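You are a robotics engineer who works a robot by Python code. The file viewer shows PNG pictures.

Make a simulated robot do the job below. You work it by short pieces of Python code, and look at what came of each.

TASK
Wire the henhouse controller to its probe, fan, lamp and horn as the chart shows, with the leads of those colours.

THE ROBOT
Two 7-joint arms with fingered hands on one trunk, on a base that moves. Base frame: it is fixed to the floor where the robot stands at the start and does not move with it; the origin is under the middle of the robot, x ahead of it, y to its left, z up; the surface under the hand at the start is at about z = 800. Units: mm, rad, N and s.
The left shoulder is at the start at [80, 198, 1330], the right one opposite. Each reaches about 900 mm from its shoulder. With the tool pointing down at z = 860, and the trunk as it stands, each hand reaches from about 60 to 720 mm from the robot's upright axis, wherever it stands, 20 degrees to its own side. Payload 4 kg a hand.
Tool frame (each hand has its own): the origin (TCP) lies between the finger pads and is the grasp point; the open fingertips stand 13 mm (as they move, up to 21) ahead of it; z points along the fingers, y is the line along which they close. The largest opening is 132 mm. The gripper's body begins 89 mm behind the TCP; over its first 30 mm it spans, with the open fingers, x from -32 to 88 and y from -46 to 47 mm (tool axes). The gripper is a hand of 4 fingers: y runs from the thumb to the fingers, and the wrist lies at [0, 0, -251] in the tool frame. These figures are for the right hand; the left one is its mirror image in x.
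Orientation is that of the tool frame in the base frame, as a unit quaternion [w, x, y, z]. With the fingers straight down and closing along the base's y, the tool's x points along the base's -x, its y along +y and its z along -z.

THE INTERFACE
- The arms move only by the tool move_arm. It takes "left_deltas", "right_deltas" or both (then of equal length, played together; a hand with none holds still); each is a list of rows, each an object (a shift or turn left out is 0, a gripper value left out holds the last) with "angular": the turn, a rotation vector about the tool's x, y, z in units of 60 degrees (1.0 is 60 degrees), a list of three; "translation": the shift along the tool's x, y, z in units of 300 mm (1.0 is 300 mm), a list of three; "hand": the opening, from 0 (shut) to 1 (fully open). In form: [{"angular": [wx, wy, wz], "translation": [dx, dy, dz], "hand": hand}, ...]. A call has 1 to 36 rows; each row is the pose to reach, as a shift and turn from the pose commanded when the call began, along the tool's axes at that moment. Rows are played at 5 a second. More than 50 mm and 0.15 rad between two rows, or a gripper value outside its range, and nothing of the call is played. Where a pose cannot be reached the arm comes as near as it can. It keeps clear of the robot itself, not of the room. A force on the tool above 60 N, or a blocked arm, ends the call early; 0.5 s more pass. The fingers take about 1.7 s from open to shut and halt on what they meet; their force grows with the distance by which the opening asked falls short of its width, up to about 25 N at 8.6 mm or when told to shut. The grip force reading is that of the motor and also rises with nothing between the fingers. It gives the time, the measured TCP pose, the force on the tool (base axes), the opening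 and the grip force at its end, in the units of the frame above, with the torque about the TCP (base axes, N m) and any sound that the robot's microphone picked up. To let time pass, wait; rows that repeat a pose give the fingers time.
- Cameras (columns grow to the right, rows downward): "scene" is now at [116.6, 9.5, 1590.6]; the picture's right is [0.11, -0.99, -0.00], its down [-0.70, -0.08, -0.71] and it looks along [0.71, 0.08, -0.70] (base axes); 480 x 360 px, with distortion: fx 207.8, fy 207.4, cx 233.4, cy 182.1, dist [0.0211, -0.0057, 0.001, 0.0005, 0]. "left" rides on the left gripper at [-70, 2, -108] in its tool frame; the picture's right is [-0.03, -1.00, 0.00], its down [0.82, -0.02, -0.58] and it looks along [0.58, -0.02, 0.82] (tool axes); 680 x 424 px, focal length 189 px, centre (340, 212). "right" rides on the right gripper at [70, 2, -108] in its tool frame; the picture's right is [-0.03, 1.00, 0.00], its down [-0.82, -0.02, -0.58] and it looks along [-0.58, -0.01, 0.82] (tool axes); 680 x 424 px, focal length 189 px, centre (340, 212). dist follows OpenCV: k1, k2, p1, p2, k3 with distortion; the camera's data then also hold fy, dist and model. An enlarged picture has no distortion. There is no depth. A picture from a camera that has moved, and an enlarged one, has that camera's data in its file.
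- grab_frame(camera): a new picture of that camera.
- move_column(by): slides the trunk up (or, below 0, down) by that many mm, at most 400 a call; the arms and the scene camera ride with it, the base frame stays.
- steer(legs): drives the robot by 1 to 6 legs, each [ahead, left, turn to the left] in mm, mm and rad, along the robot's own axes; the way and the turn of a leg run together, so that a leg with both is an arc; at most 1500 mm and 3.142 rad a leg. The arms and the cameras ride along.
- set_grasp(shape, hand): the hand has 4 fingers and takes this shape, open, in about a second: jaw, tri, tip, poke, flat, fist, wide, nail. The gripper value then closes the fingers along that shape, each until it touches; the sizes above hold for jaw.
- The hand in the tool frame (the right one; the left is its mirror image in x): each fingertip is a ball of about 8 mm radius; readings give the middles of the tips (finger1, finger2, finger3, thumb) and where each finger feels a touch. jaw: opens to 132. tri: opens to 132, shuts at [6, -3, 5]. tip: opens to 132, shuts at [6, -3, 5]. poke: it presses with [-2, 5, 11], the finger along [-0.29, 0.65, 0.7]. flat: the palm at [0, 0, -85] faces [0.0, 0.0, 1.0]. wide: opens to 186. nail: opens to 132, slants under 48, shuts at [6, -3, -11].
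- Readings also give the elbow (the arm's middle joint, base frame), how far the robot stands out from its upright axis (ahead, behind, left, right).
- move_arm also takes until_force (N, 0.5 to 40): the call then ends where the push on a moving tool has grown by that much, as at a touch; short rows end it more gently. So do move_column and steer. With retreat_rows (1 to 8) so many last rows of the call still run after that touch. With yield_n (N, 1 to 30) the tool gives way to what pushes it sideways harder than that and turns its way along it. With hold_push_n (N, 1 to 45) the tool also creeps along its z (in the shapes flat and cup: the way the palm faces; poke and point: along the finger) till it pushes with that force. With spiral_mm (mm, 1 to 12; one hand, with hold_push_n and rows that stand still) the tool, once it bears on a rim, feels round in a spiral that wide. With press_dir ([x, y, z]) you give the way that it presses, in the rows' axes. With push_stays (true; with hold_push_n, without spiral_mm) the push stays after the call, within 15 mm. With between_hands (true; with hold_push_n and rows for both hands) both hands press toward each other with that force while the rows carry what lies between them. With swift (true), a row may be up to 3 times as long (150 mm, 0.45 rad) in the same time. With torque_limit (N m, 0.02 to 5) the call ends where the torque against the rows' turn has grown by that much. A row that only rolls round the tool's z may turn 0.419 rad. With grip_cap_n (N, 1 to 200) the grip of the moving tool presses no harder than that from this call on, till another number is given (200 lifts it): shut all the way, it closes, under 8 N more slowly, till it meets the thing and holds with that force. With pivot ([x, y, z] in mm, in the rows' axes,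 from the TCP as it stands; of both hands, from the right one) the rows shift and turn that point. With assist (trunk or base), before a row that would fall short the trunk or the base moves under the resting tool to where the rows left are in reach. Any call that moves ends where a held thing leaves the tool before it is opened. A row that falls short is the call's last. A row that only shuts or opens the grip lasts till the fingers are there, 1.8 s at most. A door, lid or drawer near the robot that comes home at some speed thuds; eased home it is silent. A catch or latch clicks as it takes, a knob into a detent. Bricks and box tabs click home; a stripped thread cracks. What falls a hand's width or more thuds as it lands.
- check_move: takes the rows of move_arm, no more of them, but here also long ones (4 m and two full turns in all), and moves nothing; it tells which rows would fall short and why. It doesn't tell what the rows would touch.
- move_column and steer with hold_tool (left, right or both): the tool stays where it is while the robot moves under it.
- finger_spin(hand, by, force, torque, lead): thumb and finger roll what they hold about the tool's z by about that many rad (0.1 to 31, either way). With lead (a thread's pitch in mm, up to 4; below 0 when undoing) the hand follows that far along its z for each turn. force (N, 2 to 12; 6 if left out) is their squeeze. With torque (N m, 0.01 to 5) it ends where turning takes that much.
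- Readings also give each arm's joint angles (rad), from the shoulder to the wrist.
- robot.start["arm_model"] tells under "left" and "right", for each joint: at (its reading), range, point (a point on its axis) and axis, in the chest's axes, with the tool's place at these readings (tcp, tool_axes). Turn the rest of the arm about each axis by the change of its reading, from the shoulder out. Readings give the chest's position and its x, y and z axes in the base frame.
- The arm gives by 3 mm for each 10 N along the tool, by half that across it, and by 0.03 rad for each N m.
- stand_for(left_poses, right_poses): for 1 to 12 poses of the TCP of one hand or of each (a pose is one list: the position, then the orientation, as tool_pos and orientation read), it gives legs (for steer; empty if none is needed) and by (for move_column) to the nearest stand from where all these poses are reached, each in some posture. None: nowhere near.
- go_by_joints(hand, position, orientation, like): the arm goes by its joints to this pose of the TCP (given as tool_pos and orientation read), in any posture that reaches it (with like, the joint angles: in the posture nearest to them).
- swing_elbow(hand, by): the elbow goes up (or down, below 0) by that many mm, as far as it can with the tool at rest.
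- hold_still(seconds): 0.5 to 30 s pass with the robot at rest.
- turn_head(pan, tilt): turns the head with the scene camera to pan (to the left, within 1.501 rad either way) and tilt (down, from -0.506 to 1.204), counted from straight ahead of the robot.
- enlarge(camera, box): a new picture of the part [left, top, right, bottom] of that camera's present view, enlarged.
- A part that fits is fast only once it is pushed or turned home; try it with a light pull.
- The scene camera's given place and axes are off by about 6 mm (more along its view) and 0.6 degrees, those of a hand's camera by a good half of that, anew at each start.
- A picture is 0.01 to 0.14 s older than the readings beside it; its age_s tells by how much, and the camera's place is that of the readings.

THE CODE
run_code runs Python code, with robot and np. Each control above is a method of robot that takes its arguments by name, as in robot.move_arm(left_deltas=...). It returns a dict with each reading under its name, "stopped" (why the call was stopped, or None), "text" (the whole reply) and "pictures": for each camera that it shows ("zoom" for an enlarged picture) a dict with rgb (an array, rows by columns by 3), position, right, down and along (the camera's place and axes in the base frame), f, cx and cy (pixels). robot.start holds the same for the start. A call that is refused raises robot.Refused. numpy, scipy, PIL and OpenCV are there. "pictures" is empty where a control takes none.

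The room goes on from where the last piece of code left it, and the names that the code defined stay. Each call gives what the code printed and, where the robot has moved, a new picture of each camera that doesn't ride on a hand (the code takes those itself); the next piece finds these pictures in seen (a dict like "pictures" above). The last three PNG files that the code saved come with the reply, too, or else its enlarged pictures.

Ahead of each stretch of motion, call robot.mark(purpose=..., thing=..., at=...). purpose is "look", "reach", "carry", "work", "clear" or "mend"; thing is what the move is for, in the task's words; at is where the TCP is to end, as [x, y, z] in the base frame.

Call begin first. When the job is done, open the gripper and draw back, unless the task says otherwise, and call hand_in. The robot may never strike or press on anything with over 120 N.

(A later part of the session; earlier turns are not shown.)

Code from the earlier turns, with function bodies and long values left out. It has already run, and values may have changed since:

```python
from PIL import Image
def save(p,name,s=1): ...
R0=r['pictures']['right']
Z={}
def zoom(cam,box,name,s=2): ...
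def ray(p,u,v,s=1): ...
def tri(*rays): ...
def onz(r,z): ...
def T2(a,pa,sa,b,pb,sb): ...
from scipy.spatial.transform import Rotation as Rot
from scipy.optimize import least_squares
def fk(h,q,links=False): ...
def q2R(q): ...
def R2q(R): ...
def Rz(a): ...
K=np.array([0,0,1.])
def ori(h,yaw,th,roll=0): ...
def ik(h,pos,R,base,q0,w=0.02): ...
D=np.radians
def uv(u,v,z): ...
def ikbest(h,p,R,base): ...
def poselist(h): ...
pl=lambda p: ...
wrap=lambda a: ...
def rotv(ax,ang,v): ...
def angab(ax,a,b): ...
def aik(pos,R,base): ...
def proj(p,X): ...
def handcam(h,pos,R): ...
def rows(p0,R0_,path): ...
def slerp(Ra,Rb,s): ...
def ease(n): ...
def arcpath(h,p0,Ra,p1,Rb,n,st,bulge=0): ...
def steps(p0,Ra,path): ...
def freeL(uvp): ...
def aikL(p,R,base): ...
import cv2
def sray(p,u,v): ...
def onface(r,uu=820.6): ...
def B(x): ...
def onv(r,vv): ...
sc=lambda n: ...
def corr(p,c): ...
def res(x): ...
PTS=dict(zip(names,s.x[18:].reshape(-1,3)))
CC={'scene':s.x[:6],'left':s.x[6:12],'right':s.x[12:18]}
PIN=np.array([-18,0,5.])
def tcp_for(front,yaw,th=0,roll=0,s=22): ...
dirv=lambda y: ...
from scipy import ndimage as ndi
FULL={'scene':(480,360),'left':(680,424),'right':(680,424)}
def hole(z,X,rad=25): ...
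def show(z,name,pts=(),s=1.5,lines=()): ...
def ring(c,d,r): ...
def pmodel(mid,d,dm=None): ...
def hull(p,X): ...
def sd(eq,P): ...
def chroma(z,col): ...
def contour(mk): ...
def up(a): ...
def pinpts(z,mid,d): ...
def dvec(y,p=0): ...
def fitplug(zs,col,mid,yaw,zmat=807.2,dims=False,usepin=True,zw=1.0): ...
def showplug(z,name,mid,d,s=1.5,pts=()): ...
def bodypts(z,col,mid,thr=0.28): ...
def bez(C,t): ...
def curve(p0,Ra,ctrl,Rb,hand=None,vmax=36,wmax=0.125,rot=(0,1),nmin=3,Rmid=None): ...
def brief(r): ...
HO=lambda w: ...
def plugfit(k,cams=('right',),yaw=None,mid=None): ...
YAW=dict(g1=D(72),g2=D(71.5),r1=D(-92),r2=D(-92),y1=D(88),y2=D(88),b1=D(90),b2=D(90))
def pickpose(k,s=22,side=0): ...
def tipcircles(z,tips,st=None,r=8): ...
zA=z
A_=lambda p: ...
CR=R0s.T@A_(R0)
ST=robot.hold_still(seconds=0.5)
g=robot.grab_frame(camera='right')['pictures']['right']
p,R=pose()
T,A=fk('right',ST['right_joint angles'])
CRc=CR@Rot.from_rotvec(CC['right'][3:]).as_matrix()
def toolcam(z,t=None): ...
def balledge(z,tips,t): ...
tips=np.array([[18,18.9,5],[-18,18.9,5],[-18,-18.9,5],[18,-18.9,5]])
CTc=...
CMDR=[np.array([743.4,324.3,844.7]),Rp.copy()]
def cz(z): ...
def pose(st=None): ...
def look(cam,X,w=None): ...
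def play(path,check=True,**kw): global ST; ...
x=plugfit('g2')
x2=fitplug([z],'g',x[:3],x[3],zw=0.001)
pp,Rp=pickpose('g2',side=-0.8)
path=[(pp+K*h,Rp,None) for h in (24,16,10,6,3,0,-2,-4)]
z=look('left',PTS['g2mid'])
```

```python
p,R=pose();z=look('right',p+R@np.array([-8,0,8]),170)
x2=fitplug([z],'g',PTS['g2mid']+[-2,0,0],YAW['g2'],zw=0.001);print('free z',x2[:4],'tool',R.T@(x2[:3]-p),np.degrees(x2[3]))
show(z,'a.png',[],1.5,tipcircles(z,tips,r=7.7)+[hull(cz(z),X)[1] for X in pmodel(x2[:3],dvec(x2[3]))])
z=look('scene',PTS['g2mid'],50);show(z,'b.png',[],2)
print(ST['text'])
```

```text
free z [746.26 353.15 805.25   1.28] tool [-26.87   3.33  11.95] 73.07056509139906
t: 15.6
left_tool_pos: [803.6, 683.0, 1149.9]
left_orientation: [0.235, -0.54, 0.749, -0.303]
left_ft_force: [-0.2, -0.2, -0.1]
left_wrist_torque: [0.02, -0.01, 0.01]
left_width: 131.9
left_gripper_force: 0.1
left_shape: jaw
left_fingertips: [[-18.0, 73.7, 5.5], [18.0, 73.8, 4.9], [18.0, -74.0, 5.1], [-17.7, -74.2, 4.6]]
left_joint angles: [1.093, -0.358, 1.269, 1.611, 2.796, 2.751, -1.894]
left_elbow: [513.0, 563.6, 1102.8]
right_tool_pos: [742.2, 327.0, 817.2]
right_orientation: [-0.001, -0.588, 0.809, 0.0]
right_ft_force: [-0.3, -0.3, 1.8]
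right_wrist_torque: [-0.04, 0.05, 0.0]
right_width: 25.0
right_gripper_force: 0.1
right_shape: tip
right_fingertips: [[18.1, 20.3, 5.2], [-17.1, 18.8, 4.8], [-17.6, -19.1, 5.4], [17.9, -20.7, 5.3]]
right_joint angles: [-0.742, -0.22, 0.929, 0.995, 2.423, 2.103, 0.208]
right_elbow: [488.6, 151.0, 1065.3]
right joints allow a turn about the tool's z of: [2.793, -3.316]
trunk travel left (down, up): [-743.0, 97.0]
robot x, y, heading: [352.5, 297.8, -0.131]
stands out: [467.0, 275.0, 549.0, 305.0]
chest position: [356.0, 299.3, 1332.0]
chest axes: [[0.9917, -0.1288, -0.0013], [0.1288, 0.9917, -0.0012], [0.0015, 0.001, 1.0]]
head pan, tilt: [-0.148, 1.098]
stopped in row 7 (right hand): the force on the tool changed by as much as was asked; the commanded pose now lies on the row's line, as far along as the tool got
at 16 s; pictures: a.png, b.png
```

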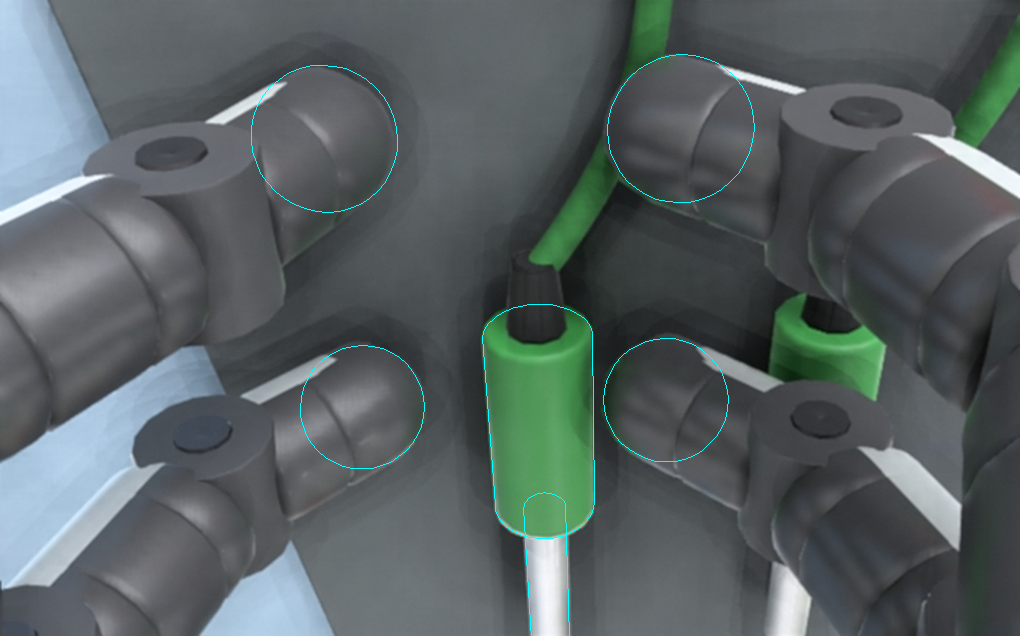

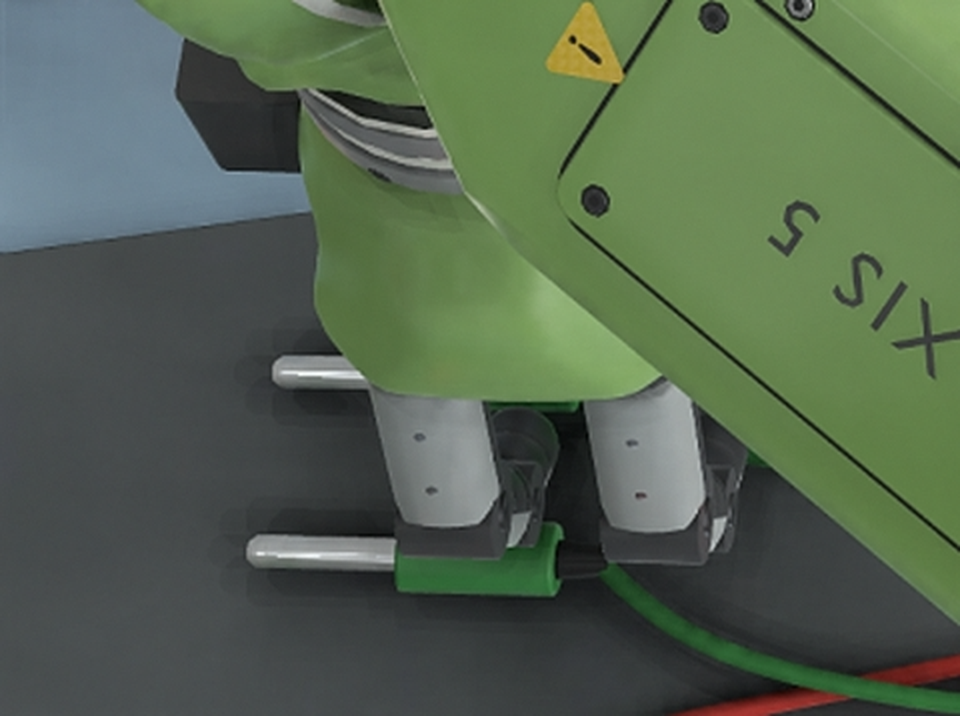

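```python
p,R=pose();z=look('right',p+R@np.array([-8,0,8]),170);c=toolcam(z)
def onplane(r,i,val): o,d=r;return o+d*(val-o[i])/d[i]
for uvp in [(545,260),(580,205),(605,165),(648,50),(655,5)]: print('cord',onplane(ray(c,*uvp,1.5),2,15.5))
print('discs',onplane(ray(c,868,112,1.5),0,28),onplane(ray(c,170,152,1.5),0,28),onplane(ray(c,820,418,1.5),0,-8),onplane(ray(c,202,433,1.5),0,-8))
print('neighbour',onplane(ray(c,828,320,1.5),2,11))
hb=p+R@np.array([-45,0,-140]);zl=look('left',hb,170);zs=look('scene',hb,60)
G=[p+R@np.array([x,0,zz]) for x in (-35,-55) for zz in (-89,-119,-150,-180)]
show(zl,'a.png',G);show(zs,'b.png',G,2)
```

```text
cord [-3.57  4.33 15.5 ]
cord [ 3.96  8.7  15.5 ]
cord [ 9.15 11.65 15.5 ]
cord [22.95 16.25 15.5 ]
cord [27.94 16.84 15.5 ]
discs [ 28.    32.28 -15.  ] [ 28.   -27.31 -19.26] [ -8.    33.22 -11.94] [ -8.   -33.26 -12.01]
neighbour [-10.64  39.45  11.  ]
at 16 s; pictures: a.png, b.png
```

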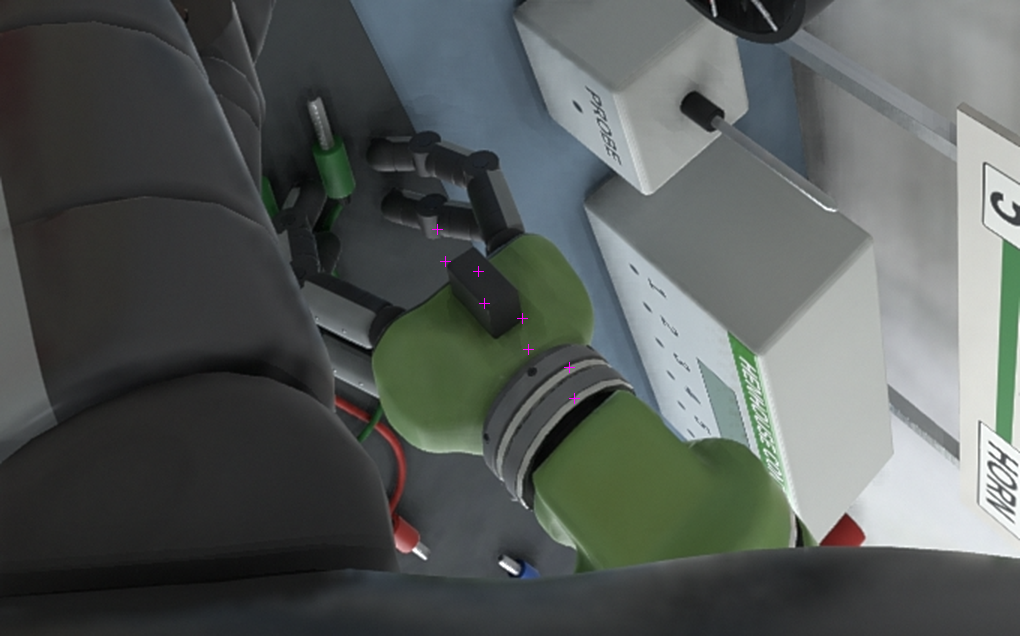

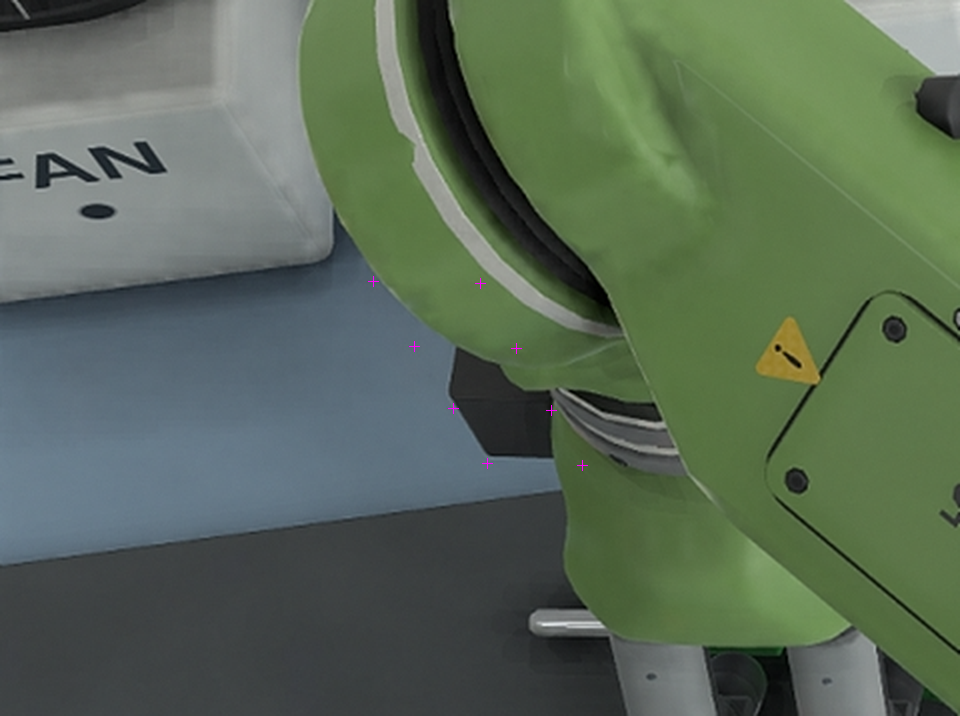

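```python
zl2=look('left',p+R@np.array([-45,0,-120]),70);show(zl2,'a.png')
zs2=look('scene',PTS['4']+K*60,110);show(zs2,'b.png',[],2)
TF=lambda X:R.T@(X-p)
def toolray(z,u,v,s): o,d=ray(cz(z),u,v,s);return TF(o),R.T@d
for uvp in [(450,399),(486,456),(550,401),(550,458)]:
    print(uvp,[onplane(toolray(zs,*uvp,2),1,y).round() for y in (5,10,15)])
for uvp in [(447,262),(476,248),(520,299),(495,337),(452,288),(521,320)]:
    print(uvp,[onplane(toolray(zl,*uvp,1.5),0,x).round() for x in (-35,-55)])
print('ctrl top',B(onface(ray(corr(Z['s_ctrl'],CC['scene']),840,328,2),807.6)),B(onface(ray(corr(Z['l_lamp'],CC['left']),608,145,1.5),807.6)))
print('horn top',B(onface(ray(corr(Z['s_right'],CC['scene']),297,246,2),813.8)))
```

```text
(450, 399) [array([ -51.,    5., -136.]), array([ -47.,   10., -148.]), array([ -43.,   15., -160.])]
(486, 456) [array([ -51.,    5., -106.]), array([ -47.,   10., -118.]), array([ -43.,   15., -131.])]
(550, 401) [array([ -31.,    5., -136.]), array([ -28.,   10., -148.]), array([ -24.,   15., -160.])]
(550, 458) [array([ -38.,    5., -106.]), array([ -34.,   10., -118.]), array([ -31.,   15., -131.])]
(447, 262) [array([-35.,  -0., -90.]), array([ -55.,    6., -106.])]
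(476, 248) [array([-35., -13., -92.]), array([ -55.,   -6., -108.])]
(520, 299) [array([ -35.,  -12., -128.]), array([ -55.,   -4., -142.])]
(495, 337) [array([ -35.,    6., -136.]), array([ -55.,   12., -150.])]
(452, 288) [array([ -35.,    5., -103.]), array([ -55.,   12., -119.])]
(521, 320) [array([ -35.,   -6., -136.]), array([ -55.,    1., -150.])]
ctrl top [807.6   1.6 958.6] [807.6   0.2 954.2]
horn top [ 813.8 -121.1  962.1]
at 16 s; pictures: a.png, b.png
```

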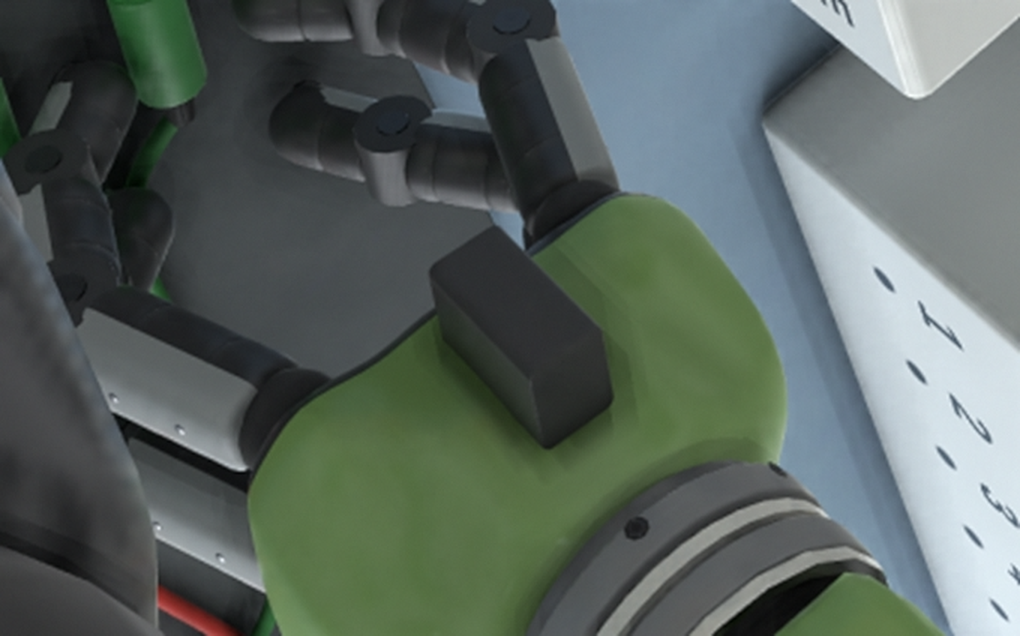

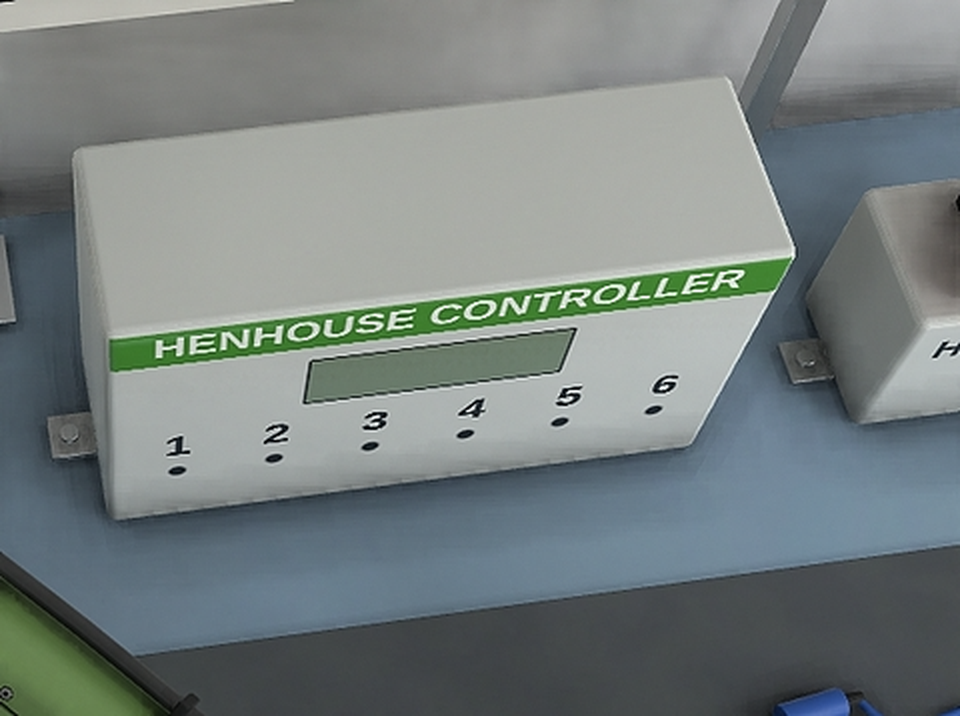

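```python
p,R=pose();pin0=p+R@PIN+R[:,1]*2.5;y0=YAW['g2']
def at_pinch(pin,yaw,th=0,roll=0): R=ori('right',yaw,th,roll);return pin-R@PIN,R
path=[(*at_pinch(pin0+K*h-R[:,1]*dy,y0-D(a)),None) for h,dy,a in [(2.5,2,1),(3,0,6),(0,0,7),(-3,0,7),(-5,0,7),(-7,0,7),(-9,0,7)]]
robot.mark(purpose='mend',thing='green lead, first plug (fingertip stood on its cord)',at=path[-3][0].tolist())
play(path[:2]);play(path[2:],until_force=1.6,check=False)
print(robot.check_move(right_deltas=[{}])['text'])
CMDR[0][2]=ST['right_tool_pos'][2]
p,R=pose();z=look('right',p+R@np.array([-18,0,8]),170)
x2=fitplug([z],'g',PTS['g2mid']+[-2,1,0],YAW['g2'],zw=0.001);print('free z',x2[:4],'tool',R.T@(x2[:3]-p),np.degrees(x2[3]))
show(z,'a.png',[],1.5,tipcircles(z,tips,r=7.7)+[hull(cz(z),X)[1] for X in pmodel(x2[:3],dvec(x2[3]))])
```

```text
t 16.4 stopped None tcp [734.8 328.7 820. ] uvz [682.8 426.3 820. ] F [-0.5, -0.1, 0.4] T [0.01, 0.0, 0.01] w 22.5 gf 0.1
right_fingertips: [[17.7, 20.0, 5.4], [-17.1, 18.8, 4.8], [-17.6, -19.1, 5.4], [17.9, -18.7, 5.2]]
right_joint angles: [-0.759, -0.232, 0.925, 1.021, 2.407, 2.121, 0.314]
meas-cmd [-2.29  0.72 -0.2 ] [ 0.29  0.19 -0.11]
t 17.5 stopped stopped in row 3 (right hand): the force on the tool changed by as much as was asked; the commanded pose now lies on the row's line, as far along as the tool got tcp [737.  328.7 815.6] uvz [685.  426.6 815.6] F [0.2, -0.8, 0.0] T [0.0, 0.02, -0.01] w 21.7 gf 0.0
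right_fingertips: [[18.1, 18.2, 4.8], [-17.1, 18.8, 4.8], [-17.6, -19.1, 5.4], [17.9, -19.0, 5.7]]
right_joint angles: [-0.756, -0.227, 0.915, 1.019, 2.412, 2.114, 0.332]
stopped in row 3 (right hand): the force on the tool changed by as much as was asked; the commanded pose now lies on the row's line, as far along as the tool got
meas-cmd [0.2  0.59 7.4 ] [ 0.19  0.12 -0.03]
every row is in reach
right fingertips at the last pose, as now bent (base frame): [[712.0, 319.0, 812.0], [727.0, 352.0, 812.0], [761.0, 336.0, 812.0], [746.0, 303.0, 811.0]]
free z [748.77 352.04 804.7    1.26] tool [-26.75  -0.84  10.9 ] 72.24080439240187
at 17 s; pictures: scene, a.png
```

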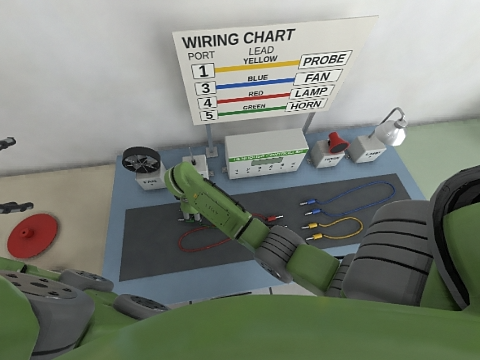

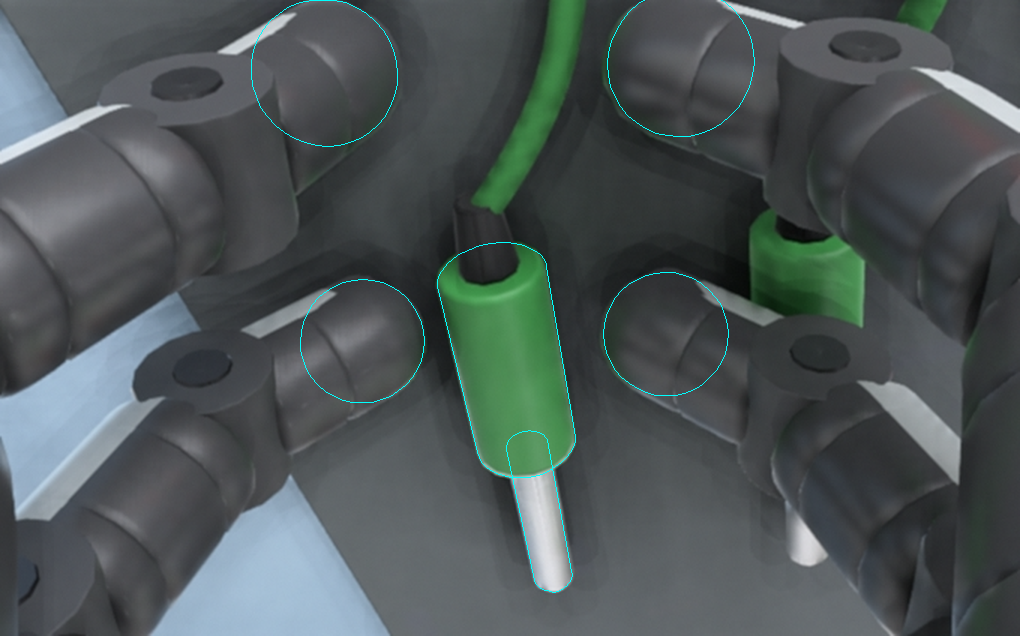

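```python
p,R=pose();z=look('left',p+R@np.array([-18,-12,5]),50);show(z,'a.png')
z=zoom('scene',[0,125,40,155],'b',2)
z=zoom('left',[195,150,265,215],'c',1.5)
```

```text
b (358, 480, 3) 2508.3 2778.9 683.5
c (424, 680, 3) 1231.1 1057.5 404.4
at 17 s; pictures: a.png, b.png, c.png
```

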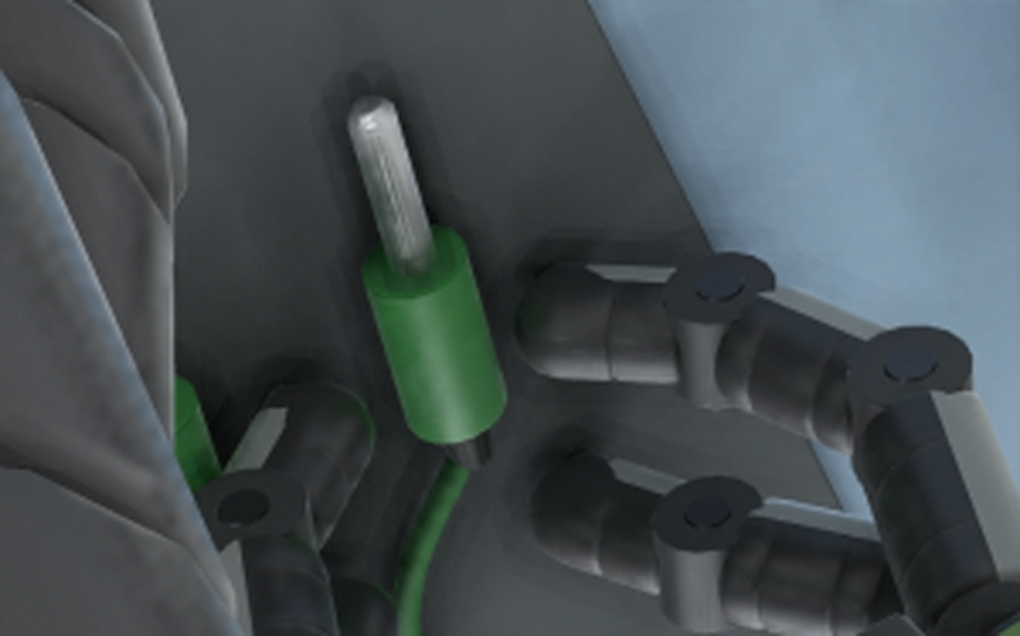

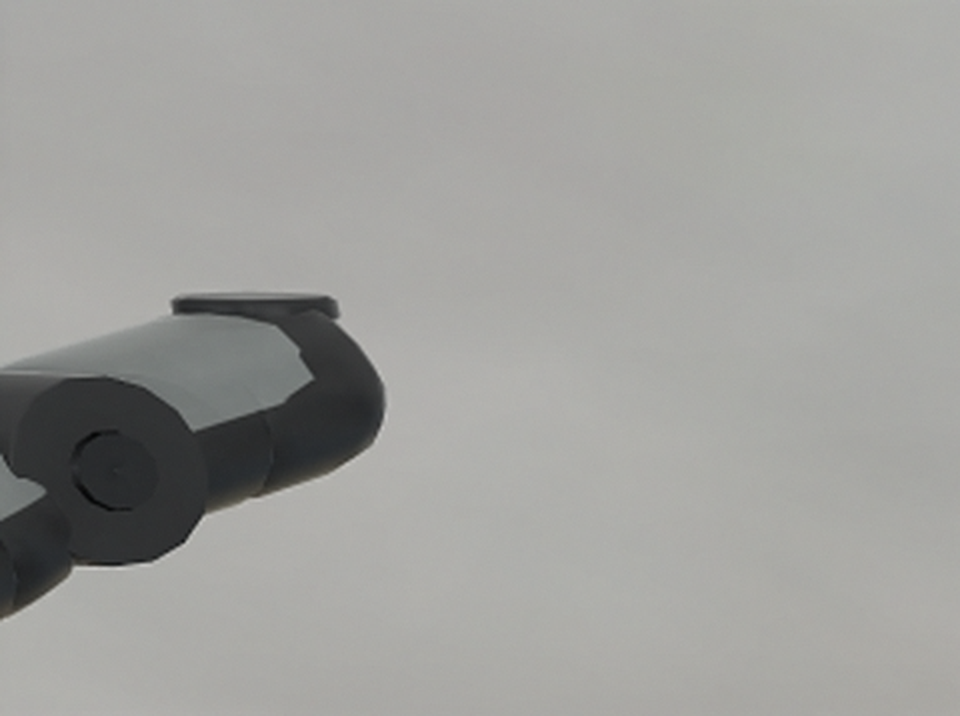

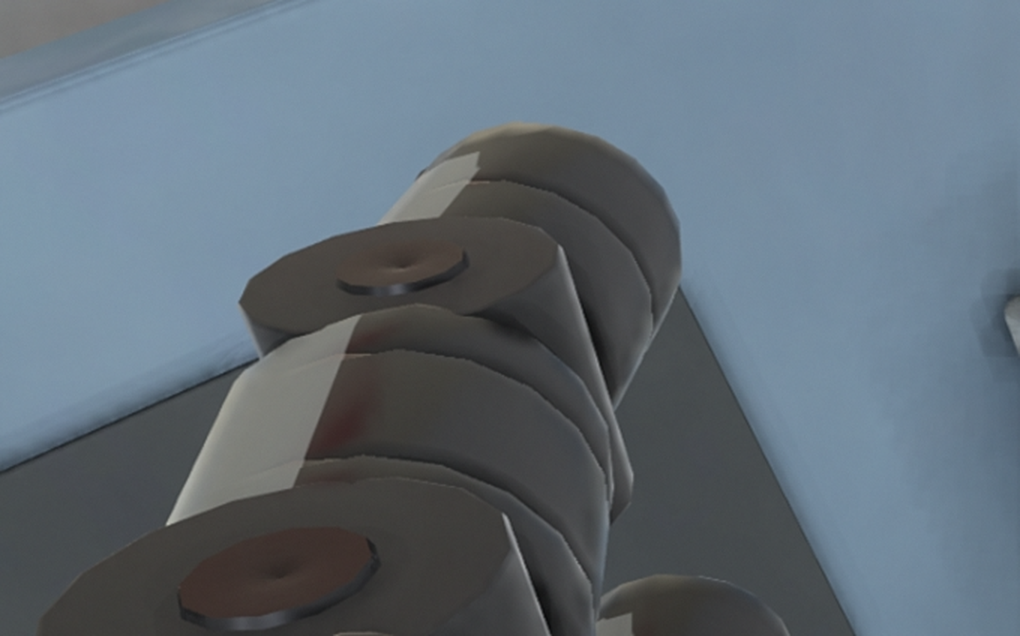

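```python
robot.mark(purpose='reach',thing='green lead, first plug',at=[737,328.7,812])
ST=robot.move_arm(right_deltas=[{}]*4,hold_push_n=3);brief(ST)
print(robot.check_move(right_deltas=[{}])['text'])
CMDR[0][2]=ST['right_tool_pos'][2]
p,R=pose();z=look('right',p+R@np.array([-18,0,8]),170)
x2=fitplug([z],'g',PTS['g2mid']+[-1,1,0],YAW['g2'],zw=0.001);print('free z',x2[:4],'tool',R.T@(x2[:3]-p),np.degrees(x2[3]))
show(z,'a.png',[],1.5,tipcircles(z,tips,r=7.7)+[hull(cz(z),X)[1] for X in pmodel(x2[:3],dvec(x2[3]))])
```

```text
t 18.8 stopped None tcp [736.5 328.9 815.2] uvz [684.5 426.8 815.2] F [-0.7, -1.2, 3.6] T [0.07, 0.02, 0.04] w 23.6 gf 0.0
right_mean force: [-0.13, -0.93, 2.58]
right_fingertips: [[18.1, 18.2, 4.8], [-17.1, 18.8, 4.8], [-17.6, -19.1, 5.4], [17.7, -20.2, 5.0]]
right_touch: [-, [-19.6, 18.7, 12.3], -, -]
right_joint angles: [-0.756, -0.225, 0.913, 1.019, 2.416, 2.11, 0.333]
every row is in reach
right fingertips at the last pose, as now bent (base frame): [[712.0, 319.0, 810.0], [727.0, 352.0, 810.0], [761.0, 336.0, 810.0], [747.0, 303.0, 810.0]]
free z [749.29 352.03 804.41   1.26] tool [-26.95  -1.31  10.79] 72.18252442862074
at 19 s; pictures: scene, a.png
```

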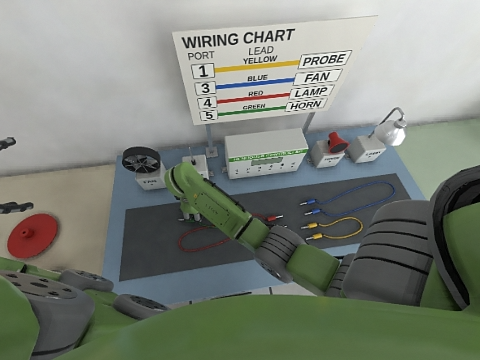

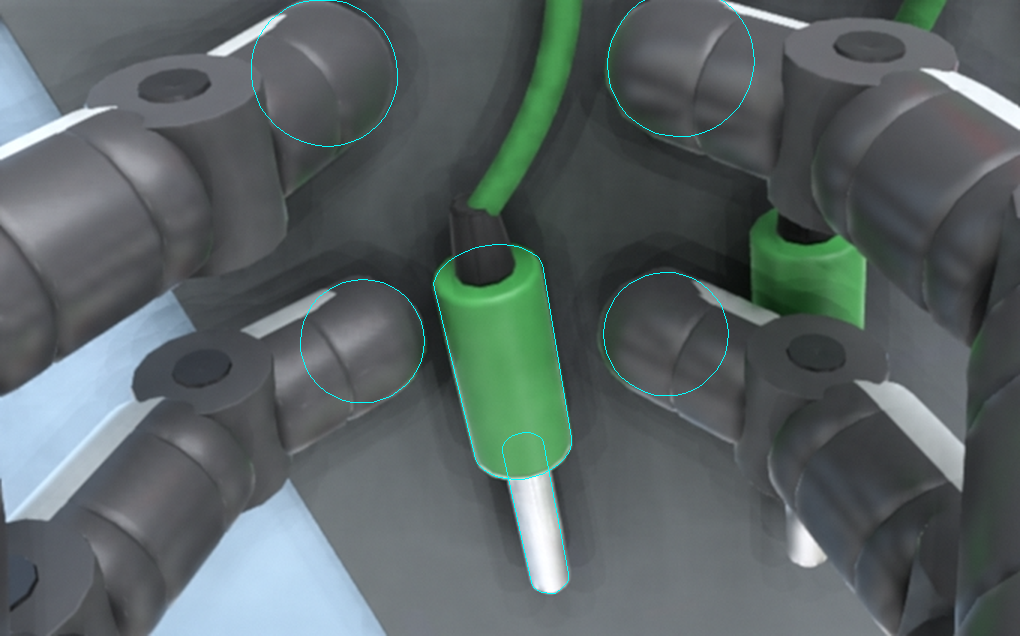

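```python
tipsW=np.array([[18,74,5],[-18,74,5],[-18,-74,5],[18,-74,5.]])
Rw=dict(R0);big=cv2.resize(np.asarray(R0['rgb']).astype(np.uint8),None,fx=4,fy=4,interpolation=cv2.INTER_CUBIC);Rw.update(rgb=big,f=188.7*4,cx=340*4,cy=212*4)
CT1=np.array([69,3.5,-110.]);hs=19.3
for it in range(3):
    tn=np.array([[18,hs,5],[-18,hs,5],[-18,-hs,5],[18,-hs,5]])
    E1=balledge(zA,tn,CT1);E2=balledge(Rw,tipsW,CT1)
    def f(x):
        r=[];tn=np.array([[18,x[4],5],[-18,x[4],5],[-18,-x[4],5],[18,-x[4],5]])
        for zz,E,tp in ((zA,E1,tn),(Rw,E2,tipsW)):
            c=toolcam(zz,x[:3])
            for i,u,v,w in E:
                o,d=ray(c,u,v);r.append(np.linalg.norm(np.cross(tp[int(i)]-o,d))-x[3])
        return np.array(r)
    s=least_squares(f,np.r_[CT1,7.9,hs],loss='cauchy',f_scale=.2);CT1=s.x[:3];hs=s.x[4];print(s.x,np.median(abs(s.fun)))
CTc=CT1
Rw['cam']='right';Rw['pose']=(np.zeros(3),np.eye(3));sv=CMDR[:];CMDR[:]=[np.zeros(3),np.eye(3)]
show(Rw,'w.png',[],1,tipcircles(Rw,tipsW,r=s.x[3]));CMDR[:]=sv
Image.open('w.png').crop((700,560,2100,1000)).save('w.png')
x2=fitplug([z],'g',PTS['g2mid']+[-1,1,0],YAW['g2'],zw=0.001);print('free z',x2[:4],'tool',R.T@(x2[:3]-p),np.degrees(x2[3]))
x3=fitplug([z],'g',PTS['g2mid']+[-1,1,0],YAW['g2'],zmat=p[2]-5.8,zw=5,dims=True);print('on mat',x3,'tool',R.T@(x3[:3]-p))
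```

```text
[  69.37    3.49 -109.5     8.38   19.81] 0.2173602784940929
[  69.28    3.5  -108.99    8.53   19.87] 0.21876094982797412
[  69.1     3.52 -108.77    8.49   19.81] 0.19548120499838806
free z [748.68 350.86 805.7    1.26] tool [-25.63  -1.25   9.5 ] 72.1855737649162
on mat [747.43 348.66 809.4    1.26   6.79  28.04   2.97  29.01] tool [-23.11  -1.04   5.8 ]
at 19 s; pictures: w.png
```

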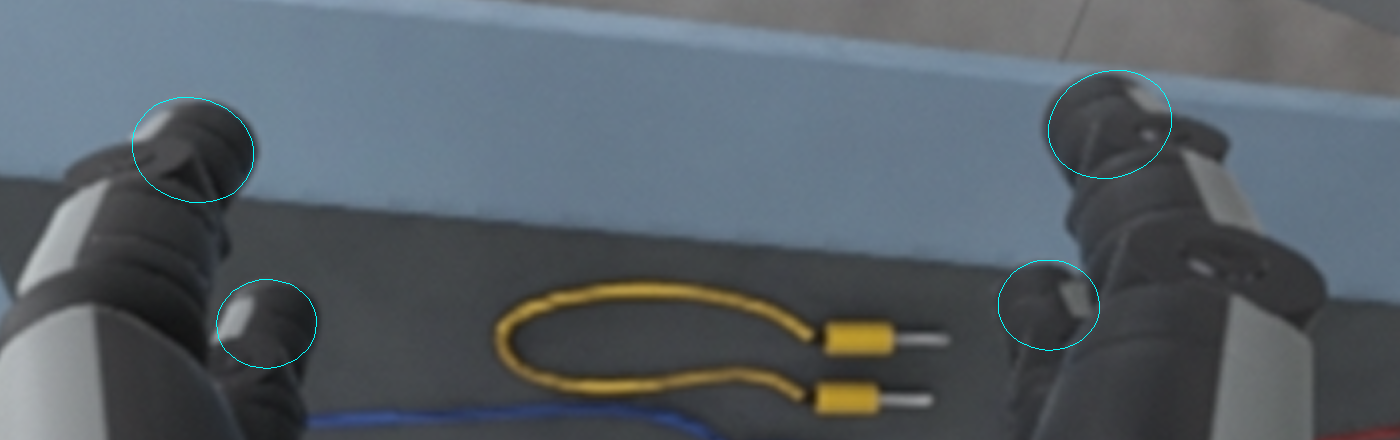

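```python
p,R=pose();d=dvec(D(72.2));mid=np.array([748.0,349.8,807.]);pin=mid-8.3*d;pin[2]=p[2]-5+0.7
pq,Rq=at_pinch(pin,D(72.2));print(pq-p)
path=[((p+pq)/2+K*.4,slerp(R,Rq,.5),None),(pq,Rq,None),(pq,Rq,HO(4.5)),(pq,Rq,HO(4.5))]
robot.mark(purpose='reach',thing='green lead, first plug',at=pq.tolist())
play(path)
p,R=pose();z=look('right',p+R@np.array([-18,0,8]),170);show(z,'a.png')
zl=look('left',p+R@np.array([-18,0,5]),70);show(zl,'b.png')
```

```text
[ 3.16 -3.35  0.7 ]
t 20.4 stopped None tcp [738.3 325.1 815.5] uvz [686.8 423.3 815.5] F [-1.5, 0.1, 2.7] T [0.11, 0.03, 0.03] w 8.2 gf 16.2
right_mean force: [-1.61, 1.12, 3.97]
right_fingertips: [[18.1, 12.1, 5.2], [-17.8, 14.8, 6.2], [-18.3, -14.7, 4.6], [18.5, -10.9, 5.2]]
right_touch: [-, [-18.1, 11.1, 13.0], [-17.3, -6.4, 5.0], -]
right_joint angles: [-0.738, -0.229, 0.925, 1.007, 2.426, 2.103, 0.206]
meas-cmd [-1.66  0.34 -0.4 ] [-0.09 -0.07  0.27]
at 21 s; pictures: scene, a.png, b.png
```

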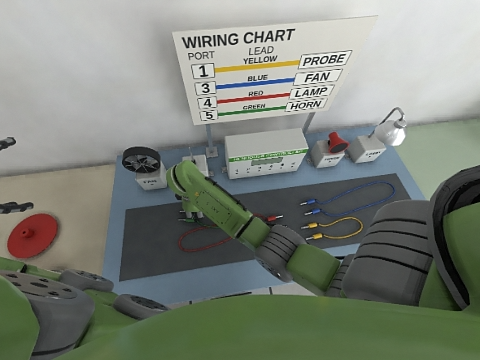

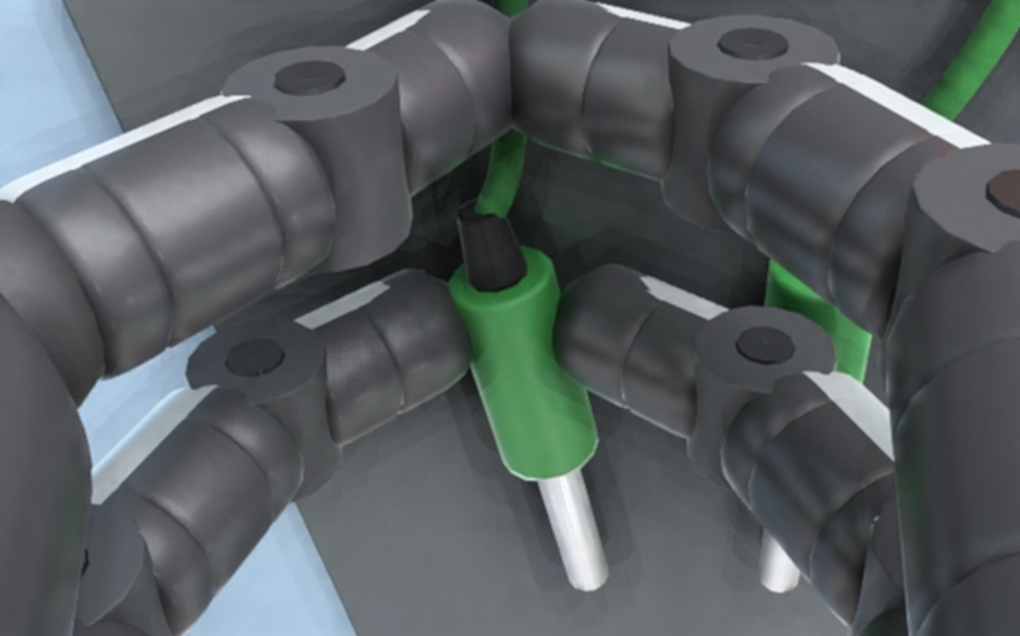

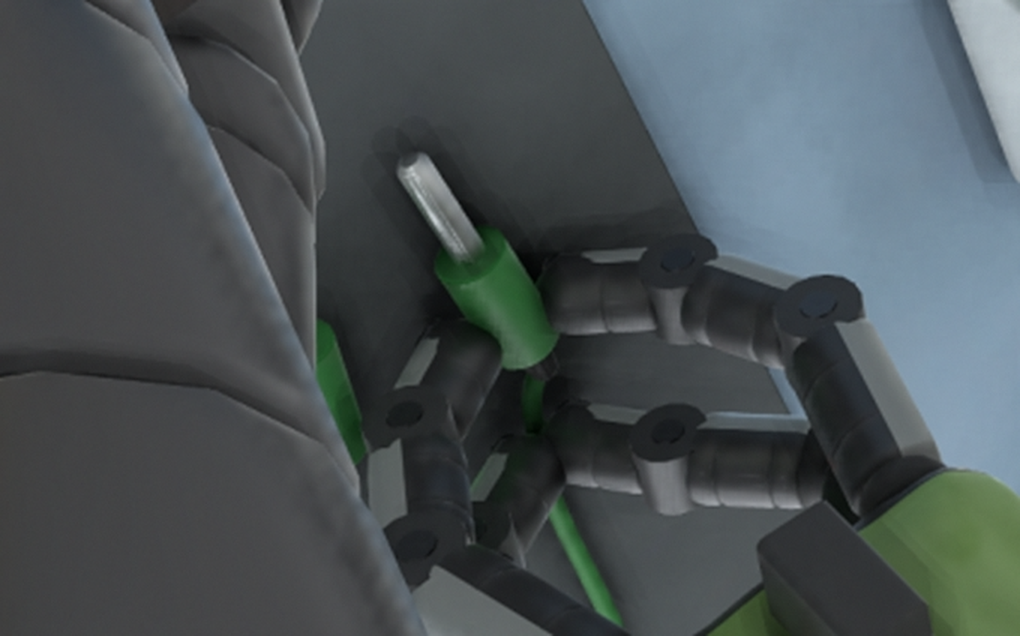

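```python
x3=fitplug([z],'g',p+R@np.array([-25,2,7]),D(84),zmat=p[2]-7,zw=5);print(x3[:4],'tool',R.T@(x3[:3]-p),np.degrees(x3[3]))
x2=fitplug([z],'g',x3[:3],x3[3],zw=0.001);print('free z',x2[:4],'tool',R.T@(x2[:3]-p),np.degrees(x2[3]))
showplug(z,'a.png',x2[:3],dvec(x2[3]))
ST=robot.hold_still(seconds=0.5);brief(ST)
print(onplane(ray(toolcam(z),1003,190,1.5),0,29))
zf=robot.grab_frame(camera='right')['pictures']['right'];save(zf,'b.png',1.5)
```

```text
[746.18 348.69 808.9    1.46] tool [-24.69   1.4    7.  ] 83.51795466852259
free z [746.81 350.71 806.79   1.46] tool [-26.8    1.41   9.11] 83.56990347486047
t 21.5 stopped None tcp [739.6 323.8 817.7] uvz [688.2 422.1 817.7] F [-0.6, 1.5, 3.1] T [0.06, 0.0, 0.02] w 4.2 gf 1.7
right_mean force: [-0.74, 0.48, 2.84]
right_fingertips: [[18.3, 7.2, 3.4], [-18.0, 13.3, 5.0], [-17.7, -13.3, 5.0], [19.5, -4.2, 3.9]]
right_touch: [-, [-19.0, 7.5, 7.2], [-17.6, -7.0, 6.2], -]
right_joint angles: [-0.74, -0.229, 0.923, 1.009, 2.424, 2.101, 0.209]
[ 29.    35.33 -41.52]
at 22 s; pictures: scene, a.png, b.png
```

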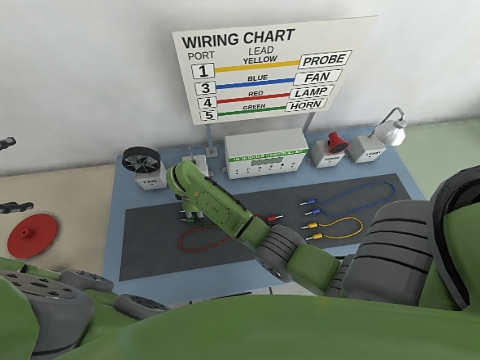

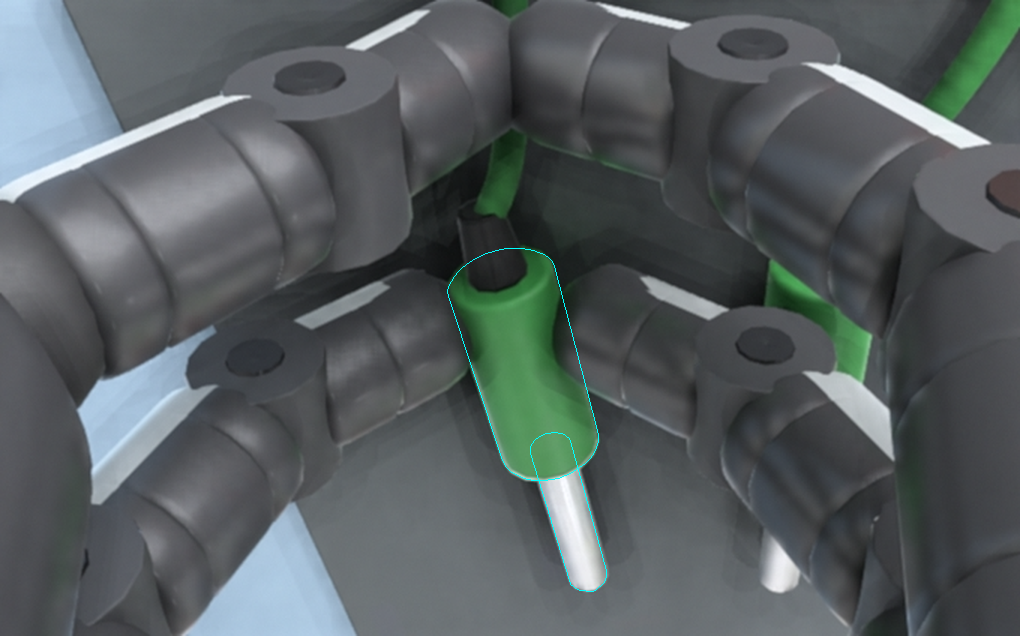

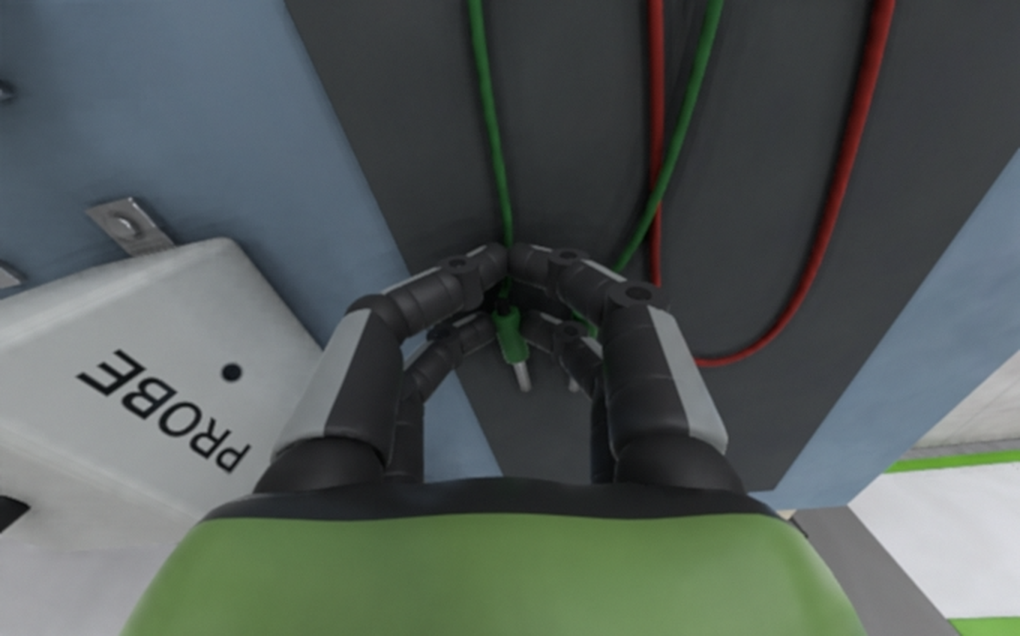

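```python
p,R=pose();yy=x2[3]+D(1.5);d=dvec(x2[3]);pin=x2[:3]-8.3*d;pin[2]=p[2]-5+0.3
pq,Rq=at_pinch(pin,yy);print(pq-p)
robot.mark(purpose='mend',thing='green lead, first plug (askew in the grip)',at=pq.tolist())
path=[(p,R,HO(19)),((p+pq)/2+K*.8,slerp(R,Rq,.5),HO(19)),(pq+K*.5,Rq,HO(19)),(pq-K*.5,Rq,HO(19)),(pq-K*.5,Rq,HO(4.5)),(pq-K*.5,Rq,HO(4.5)),(pq-K*.5,Rq,HO(4.5))]
play(path)
p,R=pose();z=look('right',p+R@np.array([-28,0,8]),150)
x2=fitplug([z],'g',p+R@np.array([-26,0,8.5]),yy,zw=0.001);print('free z',x2[:4],'tool',R.T@(x2[:3]-p),np.degrees(x2[3]-yy))
showplug(z,'a.png',x2[:3],dvec(x2[3]))
```

```text
[ 4.37 -0.23  0.3 ]
t 25.1 stopped stopped in row 7 (right hand): the held thing left the tool; the commanded pose is now the measured one tcp [744.2 323.8 817.8] uvz [692.8 422.8 817.8] F [1.3, -0.1, 2.3] T [0.03, 0.0, 0.03] w 4.8 gf 0.1
right_mean force: [1.5, 0.06, 2.63]
right_fingertips: [[17.7, 11.7, 6.1], [-17.8, 12.6, 6.4], [-18.4, -12.6, 6.0], [17.8, -9.7, 4.8]]
right_touch: [-, [-20.1, 8.0, 9.5], [-18.0, -6.7, 9.1], -]
right_joint angles: [-0.735, -0.225, 0.946, 0.974, 2.424, 2.096, -0.021]
stopped in row 7 (right hand): the held thing left the tool; the commanded pose is now the measured one
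meas-cmd [-0.13 -0.73  2.1 ] [-0.15  0.17  0.01]
free z [746.08 350.91 804.95   1.61] tool [-26.44   0.53  10.75] 7.20839461273262
at 25 s; pictures: scene, a.png
```

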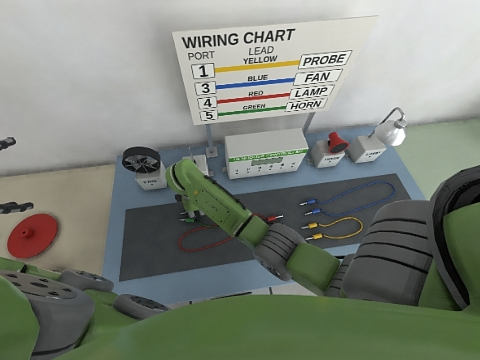

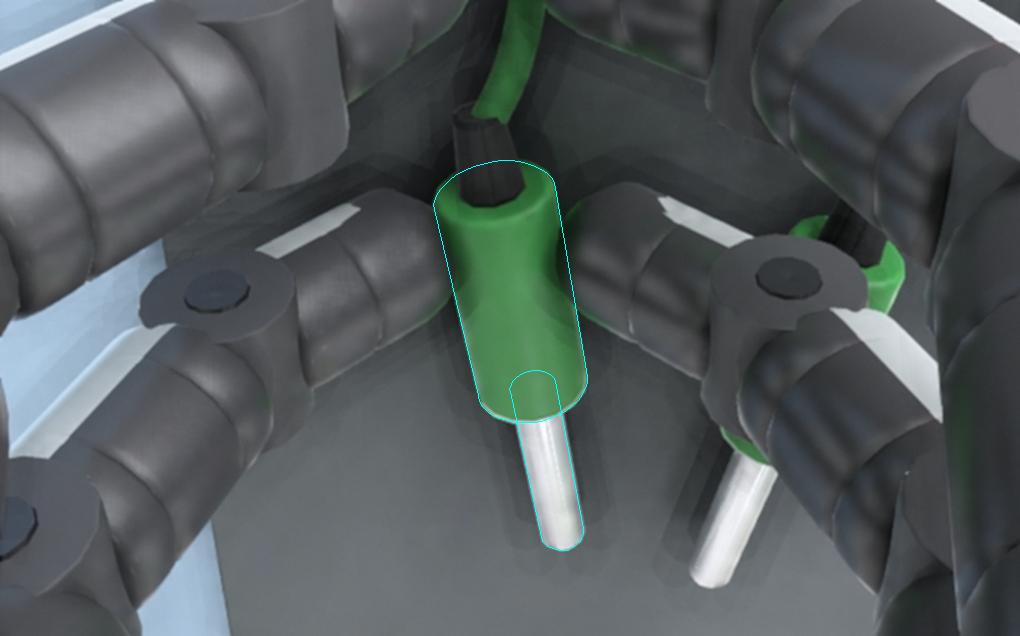

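```python
print(robot.check_move(right_deltas=[{}])['text'])
p,R=pose();zl=look('left',p+R@np.array([-25,0,5]),56)
ft=[[-18,12.6,6],[-18,-12.6,6],[18,-10,5],[18,10,5]]
show(zl,'b.png',[],1.5,tipcircles(zl,ft)+[hull(cz(zl),X)[1] for X in pmodel(x2[:3],dvec(x2[3]))])
z=look('right',p+R@np.array([-22,0,8]),114);show(z,'a.png',[],1.5,tipcircles(z,ft))
print(R.T@(cz(zl)['position']-p))
```

```text
every row is in reach
right fingertips at the last pose, as now bent (base frame): [[730.0, 307.0, 811.0], [732.0, 343.0, 811.0], [758.0, 341.0, 811.0], [752.0, 305.0, 812.0]]
[-446.93   34.16 -412.32]
at 25 s; pictures: scene, b.png, a.png
```

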